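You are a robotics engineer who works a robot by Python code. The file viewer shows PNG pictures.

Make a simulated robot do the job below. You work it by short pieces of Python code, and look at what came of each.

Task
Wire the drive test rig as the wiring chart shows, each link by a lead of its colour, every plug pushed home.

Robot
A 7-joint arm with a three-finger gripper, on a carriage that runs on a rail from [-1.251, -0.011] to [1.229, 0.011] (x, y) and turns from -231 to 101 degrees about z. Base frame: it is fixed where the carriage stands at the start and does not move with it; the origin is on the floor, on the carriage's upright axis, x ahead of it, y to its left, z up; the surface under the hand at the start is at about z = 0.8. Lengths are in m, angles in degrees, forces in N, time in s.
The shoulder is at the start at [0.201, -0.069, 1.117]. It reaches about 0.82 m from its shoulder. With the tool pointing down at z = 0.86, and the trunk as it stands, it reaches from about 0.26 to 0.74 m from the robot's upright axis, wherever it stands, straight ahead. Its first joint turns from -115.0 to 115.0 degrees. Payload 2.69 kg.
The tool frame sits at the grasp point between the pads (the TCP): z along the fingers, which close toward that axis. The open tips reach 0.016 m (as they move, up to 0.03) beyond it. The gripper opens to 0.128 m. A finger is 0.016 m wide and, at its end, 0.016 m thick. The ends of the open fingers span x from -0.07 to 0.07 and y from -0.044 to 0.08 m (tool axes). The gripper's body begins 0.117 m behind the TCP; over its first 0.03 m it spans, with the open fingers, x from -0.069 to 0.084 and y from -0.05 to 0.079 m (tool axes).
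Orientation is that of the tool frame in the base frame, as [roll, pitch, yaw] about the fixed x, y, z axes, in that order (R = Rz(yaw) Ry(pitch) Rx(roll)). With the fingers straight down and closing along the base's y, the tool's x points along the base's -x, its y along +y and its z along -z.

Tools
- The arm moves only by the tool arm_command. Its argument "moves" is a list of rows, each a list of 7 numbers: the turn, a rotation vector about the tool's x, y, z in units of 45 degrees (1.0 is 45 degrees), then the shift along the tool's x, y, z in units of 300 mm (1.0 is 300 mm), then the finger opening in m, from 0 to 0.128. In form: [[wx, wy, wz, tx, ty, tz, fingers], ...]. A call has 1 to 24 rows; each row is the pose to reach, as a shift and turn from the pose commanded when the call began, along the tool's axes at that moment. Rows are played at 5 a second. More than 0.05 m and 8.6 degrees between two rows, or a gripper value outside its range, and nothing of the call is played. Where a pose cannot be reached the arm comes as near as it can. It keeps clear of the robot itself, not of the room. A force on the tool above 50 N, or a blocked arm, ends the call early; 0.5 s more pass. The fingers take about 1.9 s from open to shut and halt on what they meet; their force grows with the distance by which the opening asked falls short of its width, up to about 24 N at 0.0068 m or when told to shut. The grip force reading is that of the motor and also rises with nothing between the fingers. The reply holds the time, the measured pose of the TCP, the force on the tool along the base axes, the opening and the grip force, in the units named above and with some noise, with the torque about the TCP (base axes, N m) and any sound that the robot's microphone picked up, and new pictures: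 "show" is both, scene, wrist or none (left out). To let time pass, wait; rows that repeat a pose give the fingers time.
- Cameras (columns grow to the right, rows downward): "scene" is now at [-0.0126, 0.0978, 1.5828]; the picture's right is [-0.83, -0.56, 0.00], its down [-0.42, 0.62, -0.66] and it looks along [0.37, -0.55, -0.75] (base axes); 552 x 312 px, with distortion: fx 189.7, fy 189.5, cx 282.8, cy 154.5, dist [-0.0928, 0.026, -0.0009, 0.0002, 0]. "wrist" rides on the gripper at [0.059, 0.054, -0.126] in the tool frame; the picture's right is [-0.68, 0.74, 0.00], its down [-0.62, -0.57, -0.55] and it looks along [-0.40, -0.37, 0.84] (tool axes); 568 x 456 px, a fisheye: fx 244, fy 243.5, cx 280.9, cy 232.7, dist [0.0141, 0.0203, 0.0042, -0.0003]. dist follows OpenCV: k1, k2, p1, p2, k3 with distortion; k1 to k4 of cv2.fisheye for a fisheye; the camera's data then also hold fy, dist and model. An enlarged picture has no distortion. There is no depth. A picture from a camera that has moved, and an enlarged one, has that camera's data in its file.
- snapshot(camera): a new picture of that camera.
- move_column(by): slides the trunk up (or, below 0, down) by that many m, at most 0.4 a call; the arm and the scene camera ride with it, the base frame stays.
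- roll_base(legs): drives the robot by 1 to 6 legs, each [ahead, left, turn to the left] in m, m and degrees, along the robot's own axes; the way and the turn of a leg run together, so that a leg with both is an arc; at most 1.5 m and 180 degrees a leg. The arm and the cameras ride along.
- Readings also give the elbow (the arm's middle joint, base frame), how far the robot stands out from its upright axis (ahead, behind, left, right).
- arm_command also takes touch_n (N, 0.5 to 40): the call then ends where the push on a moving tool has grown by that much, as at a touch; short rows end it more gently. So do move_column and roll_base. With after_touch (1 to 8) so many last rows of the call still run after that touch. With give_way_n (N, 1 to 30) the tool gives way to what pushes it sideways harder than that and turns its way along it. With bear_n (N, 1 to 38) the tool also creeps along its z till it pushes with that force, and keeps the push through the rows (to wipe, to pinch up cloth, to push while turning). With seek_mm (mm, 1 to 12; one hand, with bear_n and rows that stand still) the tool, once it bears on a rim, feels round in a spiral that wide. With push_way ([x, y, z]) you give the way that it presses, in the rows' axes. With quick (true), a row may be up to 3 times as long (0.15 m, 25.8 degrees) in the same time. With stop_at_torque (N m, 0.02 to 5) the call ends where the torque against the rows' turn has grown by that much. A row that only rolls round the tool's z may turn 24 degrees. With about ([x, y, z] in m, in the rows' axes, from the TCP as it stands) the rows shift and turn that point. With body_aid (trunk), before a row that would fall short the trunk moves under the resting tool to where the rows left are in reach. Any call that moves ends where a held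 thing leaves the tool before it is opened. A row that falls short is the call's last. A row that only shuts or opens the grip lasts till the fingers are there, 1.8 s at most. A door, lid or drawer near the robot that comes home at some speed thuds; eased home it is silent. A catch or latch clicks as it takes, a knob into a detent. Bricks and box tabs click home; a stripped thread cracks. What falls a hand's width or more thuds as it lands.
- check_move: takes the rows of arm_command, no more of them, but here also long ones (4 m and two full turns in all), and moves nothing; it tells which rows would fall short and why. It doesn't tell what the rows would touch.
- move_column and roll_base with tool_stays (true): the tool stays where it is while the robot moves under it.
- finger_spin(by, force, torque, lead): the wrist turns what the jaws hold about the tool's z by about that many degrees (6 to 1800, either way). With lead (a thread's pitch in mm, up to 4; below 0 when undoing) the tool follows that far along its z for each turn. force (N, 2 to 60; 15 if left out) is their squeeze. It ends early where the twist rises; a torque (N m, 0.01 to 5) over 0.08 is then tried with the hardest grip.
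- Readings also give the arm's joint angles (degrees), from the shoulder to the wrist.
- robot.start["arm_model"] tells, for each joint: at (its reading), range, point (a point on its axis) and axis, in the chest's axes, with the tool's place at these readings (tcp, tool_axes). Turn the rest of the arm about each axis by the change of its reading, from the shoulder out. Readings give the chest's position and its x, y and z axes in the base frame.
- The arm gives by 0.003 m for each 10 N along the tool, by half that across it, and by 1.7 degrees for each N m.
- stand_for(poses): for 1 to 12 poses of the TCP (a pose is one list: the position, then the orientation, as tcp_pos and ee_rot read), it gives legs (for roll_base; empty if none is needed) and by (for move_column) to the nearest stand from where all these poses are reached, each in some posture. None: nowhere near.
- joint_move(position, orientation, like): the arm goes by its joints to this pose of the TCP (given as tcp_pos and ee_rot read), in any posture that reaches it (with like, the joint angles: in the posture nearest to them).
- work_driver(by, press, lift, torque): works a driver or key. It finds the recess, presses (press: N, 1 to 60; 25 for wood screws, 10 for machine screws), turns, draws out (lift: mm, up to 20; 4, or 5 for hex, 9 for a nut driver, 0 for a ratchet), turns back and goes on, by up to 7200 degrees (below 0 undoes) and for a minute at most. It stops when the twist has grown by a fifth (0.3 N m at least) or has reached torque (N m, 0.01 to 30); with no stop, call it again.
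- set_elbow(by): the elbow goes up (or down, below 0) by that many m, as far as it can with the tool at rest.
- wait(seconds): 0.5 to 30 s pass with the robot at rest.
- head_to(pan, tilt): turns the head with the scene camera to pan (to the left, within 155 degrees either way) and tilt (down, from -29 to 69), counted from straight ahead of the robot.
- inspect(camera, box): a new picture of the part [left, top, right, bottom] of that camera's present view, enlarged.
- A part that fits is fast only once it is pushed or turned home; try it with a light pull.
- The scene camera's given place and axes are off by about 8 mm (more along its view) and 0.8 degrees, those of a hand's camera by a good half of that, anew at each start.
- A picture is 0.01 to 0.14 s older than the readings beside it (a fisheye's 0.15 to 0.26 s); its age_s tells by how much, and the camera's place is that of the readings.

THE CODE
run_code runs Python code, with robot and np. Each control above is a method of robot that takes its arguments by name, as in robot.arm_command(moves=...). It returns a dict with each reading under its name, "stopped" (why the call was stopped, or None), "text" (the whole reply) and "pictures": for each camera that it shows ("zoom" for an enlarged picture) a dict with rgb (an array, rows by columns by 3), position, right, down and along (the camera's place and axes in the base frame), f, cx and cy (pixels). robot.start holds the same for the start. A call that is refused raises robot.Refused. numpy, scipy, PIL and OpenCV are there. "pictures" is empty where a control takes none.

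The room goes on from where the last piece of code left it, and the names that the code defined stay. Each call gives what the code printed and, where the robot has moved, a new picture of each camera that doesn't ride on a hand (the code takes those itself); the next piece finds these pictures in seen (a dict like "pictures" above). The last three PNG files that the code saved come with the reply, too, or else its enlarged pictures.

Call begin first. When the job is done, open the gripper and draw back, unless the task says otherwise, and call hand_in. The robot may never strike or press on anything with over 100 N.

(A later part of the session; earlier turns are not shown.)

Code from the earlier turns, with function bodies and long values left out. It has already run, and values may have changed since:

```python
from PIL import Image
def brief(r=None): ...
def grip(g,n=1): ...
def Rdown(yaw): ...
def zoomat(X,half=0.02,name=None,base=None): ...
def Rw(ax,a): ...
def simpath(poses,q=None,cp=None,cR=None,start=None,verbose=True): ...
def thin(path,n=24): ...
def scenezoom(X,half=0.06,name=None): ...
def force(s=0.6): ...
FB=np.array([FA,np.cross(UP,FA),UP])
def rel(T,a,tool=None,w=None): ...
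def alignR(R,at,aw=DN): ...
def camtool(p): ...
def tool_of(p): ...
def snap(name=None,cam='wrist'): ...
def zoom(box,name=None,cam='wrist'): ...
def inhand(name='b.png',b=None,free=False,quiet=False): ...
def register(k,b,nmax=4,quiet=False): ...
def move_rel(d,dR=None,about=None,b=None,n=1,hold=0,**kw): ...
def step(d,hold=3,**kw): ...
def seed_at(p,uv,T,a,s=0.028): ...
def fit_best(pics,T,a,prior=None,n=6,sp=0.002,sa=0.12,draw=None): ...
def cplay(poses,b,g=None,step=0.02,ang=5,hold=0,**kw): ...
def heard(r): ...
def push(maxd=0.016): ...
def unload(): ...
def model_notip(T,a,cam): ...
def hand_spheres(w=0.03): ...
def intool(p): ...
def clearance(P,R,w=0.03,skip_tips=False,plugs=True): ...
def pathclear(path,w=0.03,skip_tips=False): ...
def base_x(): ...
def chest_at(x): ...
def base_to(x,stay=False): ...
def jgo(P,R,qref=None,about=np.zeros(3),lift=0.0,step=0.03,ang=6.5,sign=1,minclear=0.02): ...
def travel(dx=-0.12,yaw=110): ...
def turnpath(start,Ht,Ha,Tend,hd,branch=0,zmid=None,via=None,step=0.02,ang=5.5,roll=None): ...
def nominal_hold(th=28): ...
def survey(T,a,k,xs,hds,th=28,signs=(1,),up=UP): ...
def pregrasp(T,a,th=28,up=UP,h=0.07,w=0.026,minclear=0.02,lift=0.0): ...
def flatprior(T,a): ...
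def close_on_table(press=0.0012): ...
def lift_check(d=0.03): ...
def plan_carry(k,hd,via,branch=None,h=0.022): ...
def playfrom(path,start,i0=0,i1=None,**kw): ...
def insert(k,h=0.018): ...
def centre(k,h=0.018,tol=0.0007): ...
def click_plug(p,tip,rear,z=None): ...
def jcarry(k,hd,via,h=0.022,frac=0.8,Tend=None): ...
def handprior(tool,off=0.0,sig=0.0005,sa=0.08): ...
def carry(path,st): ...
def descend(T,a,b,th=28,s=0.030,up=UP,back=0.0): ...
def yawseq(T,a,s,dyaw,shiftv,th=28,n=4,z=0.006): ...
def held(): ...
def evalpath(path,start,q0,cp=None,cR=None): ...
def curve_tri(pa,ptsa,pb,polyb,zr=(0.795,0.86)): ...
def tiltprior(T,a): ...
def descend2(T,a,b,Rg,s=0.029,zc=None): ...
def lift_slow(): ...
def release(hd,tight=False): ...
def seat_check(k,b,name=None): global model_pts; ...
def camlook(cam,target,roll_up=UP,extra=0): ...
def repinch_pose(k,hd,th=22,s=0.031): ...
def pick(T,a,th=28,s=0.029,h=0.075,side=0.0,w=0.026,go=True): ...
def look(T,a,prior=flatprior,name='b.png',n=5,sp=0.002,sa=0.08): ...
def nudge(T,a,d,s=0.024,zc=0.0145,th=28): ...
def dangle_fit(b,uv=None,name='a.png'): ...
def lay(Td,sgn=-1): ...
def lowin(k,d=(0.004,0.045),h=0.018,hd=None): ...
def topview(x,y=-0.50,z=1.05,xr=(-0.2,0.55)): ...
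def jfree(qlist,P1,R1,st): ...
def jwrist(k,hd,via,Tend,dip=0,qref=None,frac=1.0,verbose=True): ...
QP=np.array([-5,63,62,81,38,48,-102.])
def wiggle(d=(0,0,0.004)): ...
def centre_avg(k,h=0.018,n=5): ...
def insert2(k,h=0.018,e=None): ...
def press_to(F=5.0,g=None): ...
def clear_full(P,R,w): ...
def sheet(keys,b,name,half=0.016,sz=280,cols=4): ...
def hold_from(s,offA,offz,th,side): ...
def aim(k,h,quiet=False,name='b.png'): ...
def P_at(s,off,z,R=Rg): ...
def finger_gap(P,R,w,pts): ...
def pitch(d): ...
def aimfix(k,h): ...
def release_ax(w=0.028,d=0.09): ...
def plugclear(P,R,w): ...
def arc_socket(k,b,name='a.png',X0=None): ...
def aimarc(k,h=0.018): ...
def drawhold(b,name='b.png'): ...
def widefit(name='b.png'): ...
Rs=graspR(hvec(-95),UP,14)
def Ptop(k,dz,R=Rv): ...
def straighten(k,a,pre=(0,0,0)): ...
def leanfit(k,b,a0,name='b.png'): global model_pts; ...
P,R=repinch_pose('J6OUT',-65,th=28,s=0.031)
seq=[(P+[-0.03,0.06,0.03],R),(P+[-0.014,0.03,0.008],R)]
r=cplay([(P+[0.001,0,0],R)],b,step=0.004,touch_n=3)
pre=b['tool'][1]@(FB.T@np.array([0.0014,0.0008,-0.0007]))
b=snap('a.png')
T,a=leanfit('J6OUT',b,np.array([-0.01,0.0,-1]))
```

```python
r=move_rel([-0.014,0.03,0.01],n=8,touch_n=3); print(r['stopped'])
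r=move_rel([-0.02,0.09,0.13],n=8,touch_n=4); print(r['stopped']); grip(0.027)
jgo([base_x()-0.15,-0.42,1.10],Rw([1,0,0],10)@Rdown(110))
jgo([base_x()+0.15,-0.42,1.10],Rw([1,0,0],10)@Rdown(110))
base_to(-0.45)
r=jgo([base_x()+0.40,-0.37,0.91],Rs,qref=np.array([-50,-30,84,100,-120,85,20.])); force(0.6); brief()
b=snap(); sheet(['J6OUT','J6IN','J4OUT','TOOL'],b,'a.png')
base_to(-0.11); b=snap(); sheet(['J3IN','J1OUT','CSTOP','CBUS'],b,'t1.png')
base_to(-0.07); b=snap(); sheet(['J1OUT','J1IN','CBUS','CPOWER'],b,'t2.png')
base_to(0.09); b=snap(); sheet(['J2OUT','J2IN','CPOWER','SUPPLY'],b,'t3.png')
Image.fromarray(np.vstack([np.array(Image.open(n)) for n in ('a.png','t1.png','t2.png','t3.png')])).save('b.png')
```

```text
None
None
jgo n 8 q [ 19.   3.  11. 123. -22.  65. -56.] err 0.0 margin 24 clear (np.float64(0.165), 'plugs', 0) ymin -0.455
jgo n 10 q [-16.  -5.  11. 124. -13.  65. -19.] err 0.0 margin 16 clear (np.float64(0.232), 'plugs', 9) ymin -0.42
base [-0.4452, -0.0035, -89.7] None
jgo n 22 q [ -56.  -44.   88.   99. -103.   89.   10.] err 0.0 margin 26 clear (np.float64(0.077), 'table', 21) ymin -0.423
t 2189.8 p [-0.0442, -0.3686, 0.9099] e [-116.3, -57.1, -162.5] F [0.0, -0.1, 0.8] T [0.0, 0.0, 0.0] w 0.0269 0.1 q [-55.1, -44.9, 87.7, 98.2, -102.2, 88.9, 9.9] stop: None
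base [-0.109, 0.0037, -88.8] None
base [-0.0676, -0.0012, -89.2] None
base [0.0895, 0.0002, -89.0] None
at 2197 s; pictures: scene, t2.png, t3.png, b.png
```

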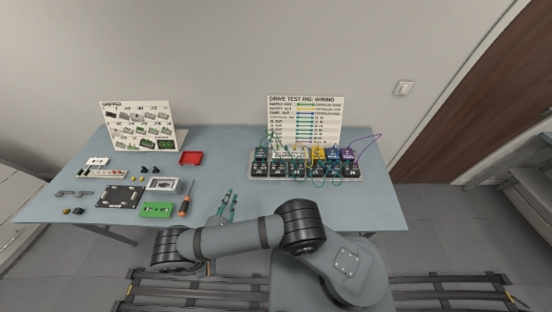

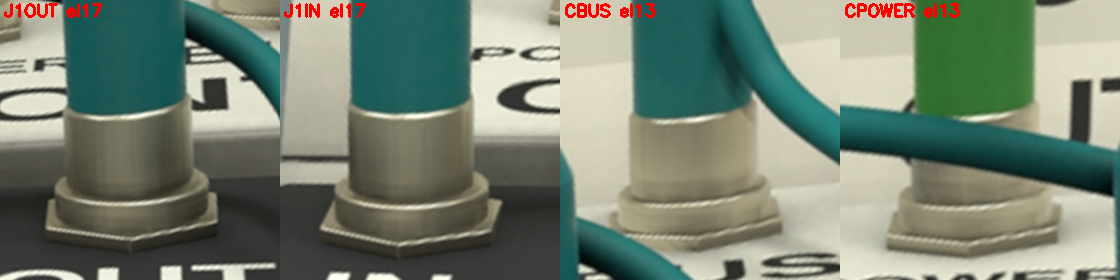

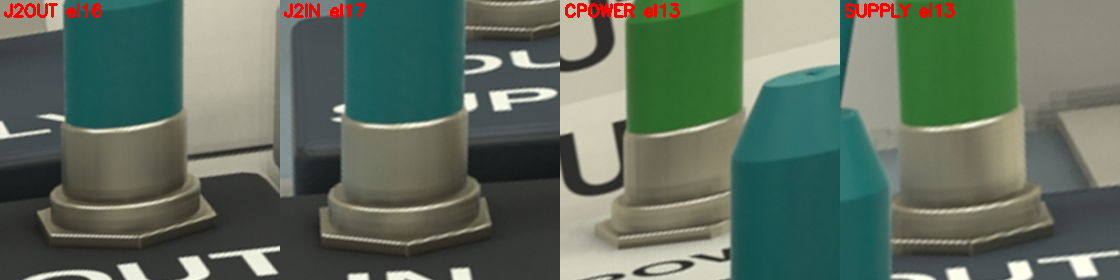

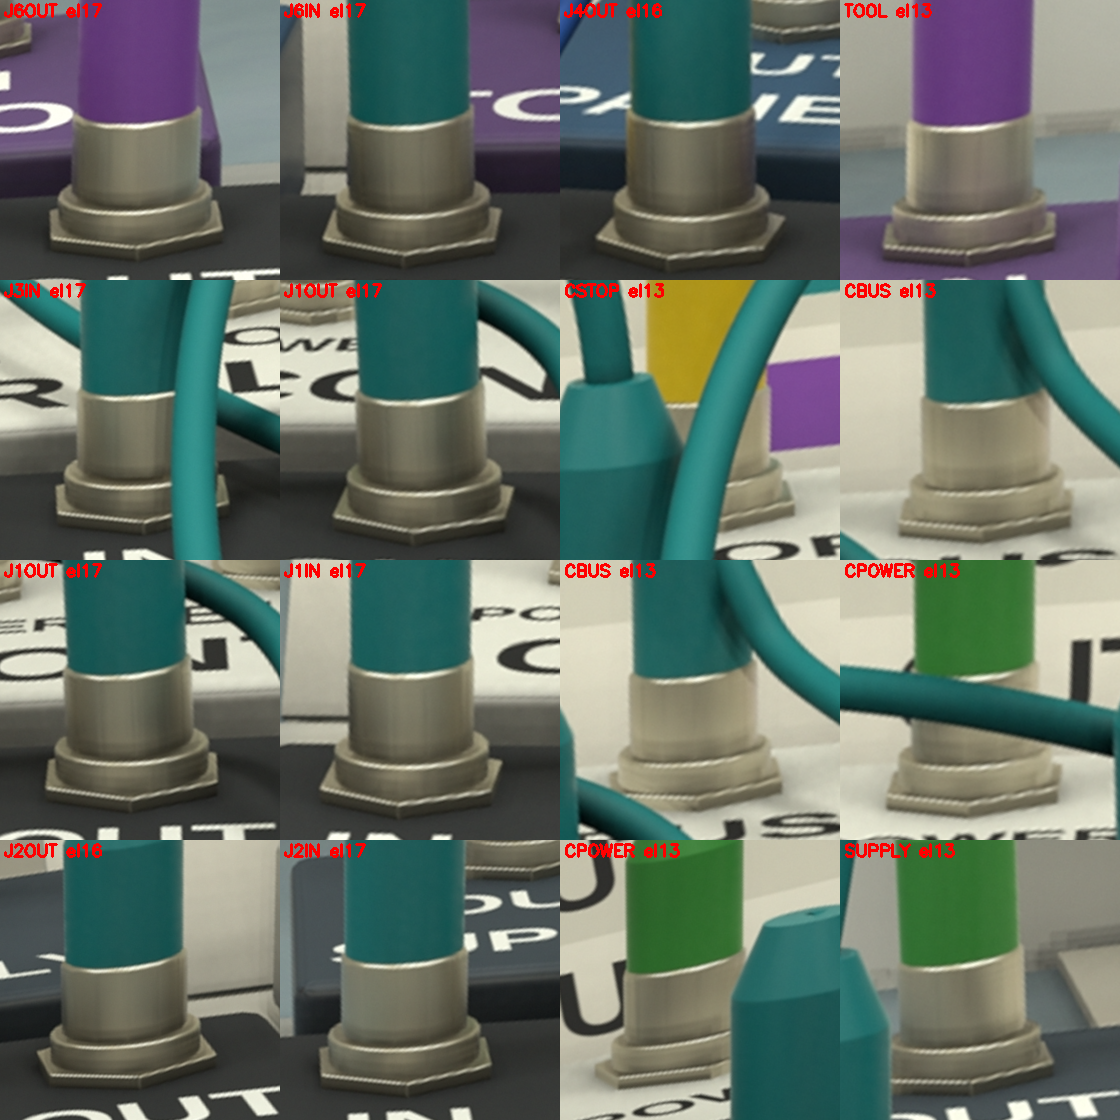

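```python
move_rel([0,-0.03,0.13],n=6)
jgo([base_x()+0.2,-0.43,1.12],Rw([1,0,0],10)@Rdown(110)); grip(0.128)
base_to(0.0)
jgo([0.14,-0.42,1.14],Rw([1,0,0],12)@Rdown(132)); force(0.6); brief()
b=snap(); zoomat([0.29,-0.62,0.88],0.17,'a.png',b); zoomat([0.02,-0.60,0.88],0.17,'b.png',b)
jgo([base_x()-0.1,-0.36,1.16],Rw([1,0,0],5)@Rdown(110))
base_to(-0.3); scenezoom([0.15,-0.72,0.93],0.25,'c.png')
```

```text
jgo n 22 q [-22.  -4.  13. 114. -15.  73. -16.] err 0.0 margin 31 clear (np.float64(0.2), 'table', 0) ymin -0.43
base [-0.001, 0.001, -88.9] None
jgo n 4 q [-12.  -9.   8. 117. -18.  79. -45.] err 0.0002 margin 26 clear (np.float64(0.217), 'plugs', 0) ymin -0.426
t 2209.3 p [0.1413, -0.4213, 1.1406] e [171.9, -8.9, 132.4] F [0.5, 0.3, -0.5] T [-0.01, -0.03, -0.03] w 0.1273 0.0 q [-11.8, -9.2, 7.8, 116.3, -17.8, 79.3, -44.7] stop: None
jgo n 9 q [ 18.   1. -14. 134. -23.  77. -58.] err 0.0002 margin 4 clear (np.float64(0.238), 'plugs', 0) ymin -0.414
base [-0.2986, -0.0023, -88.9] None
at 2214 s; pictures: scene, a.png, b.png, c.png
```

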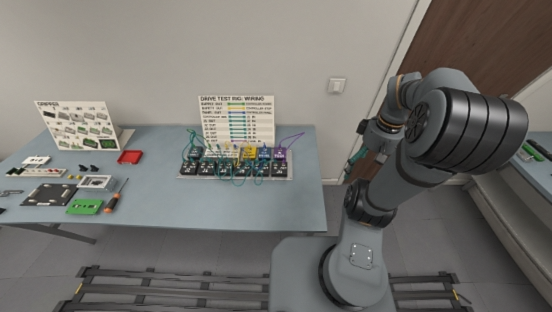

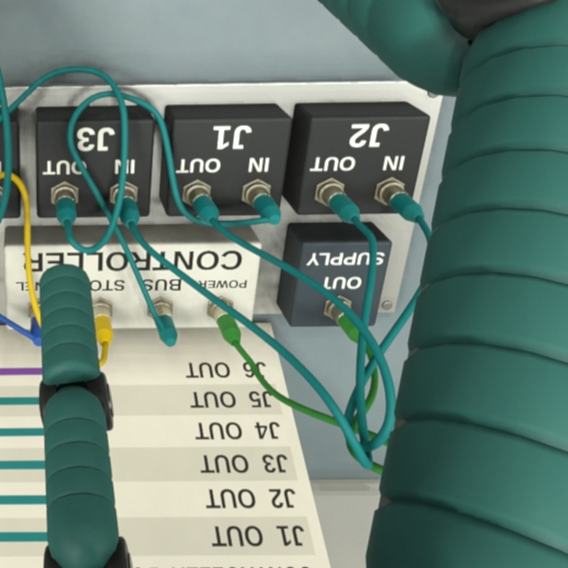

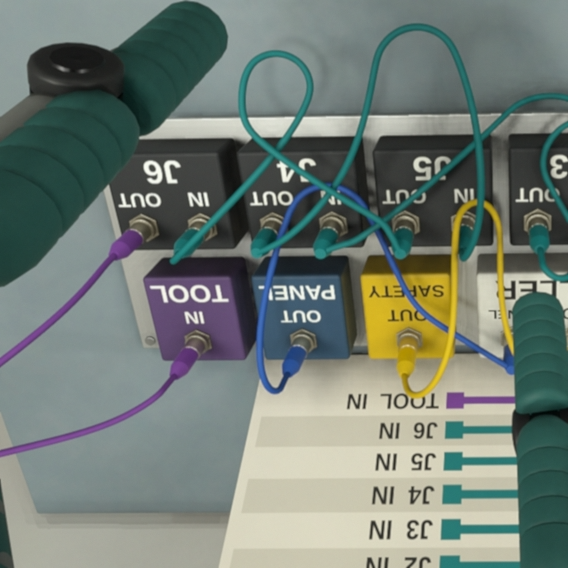

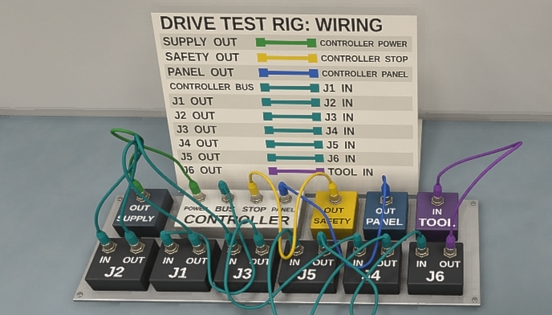

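Request:
hand_in()

```text
Handed in.
```

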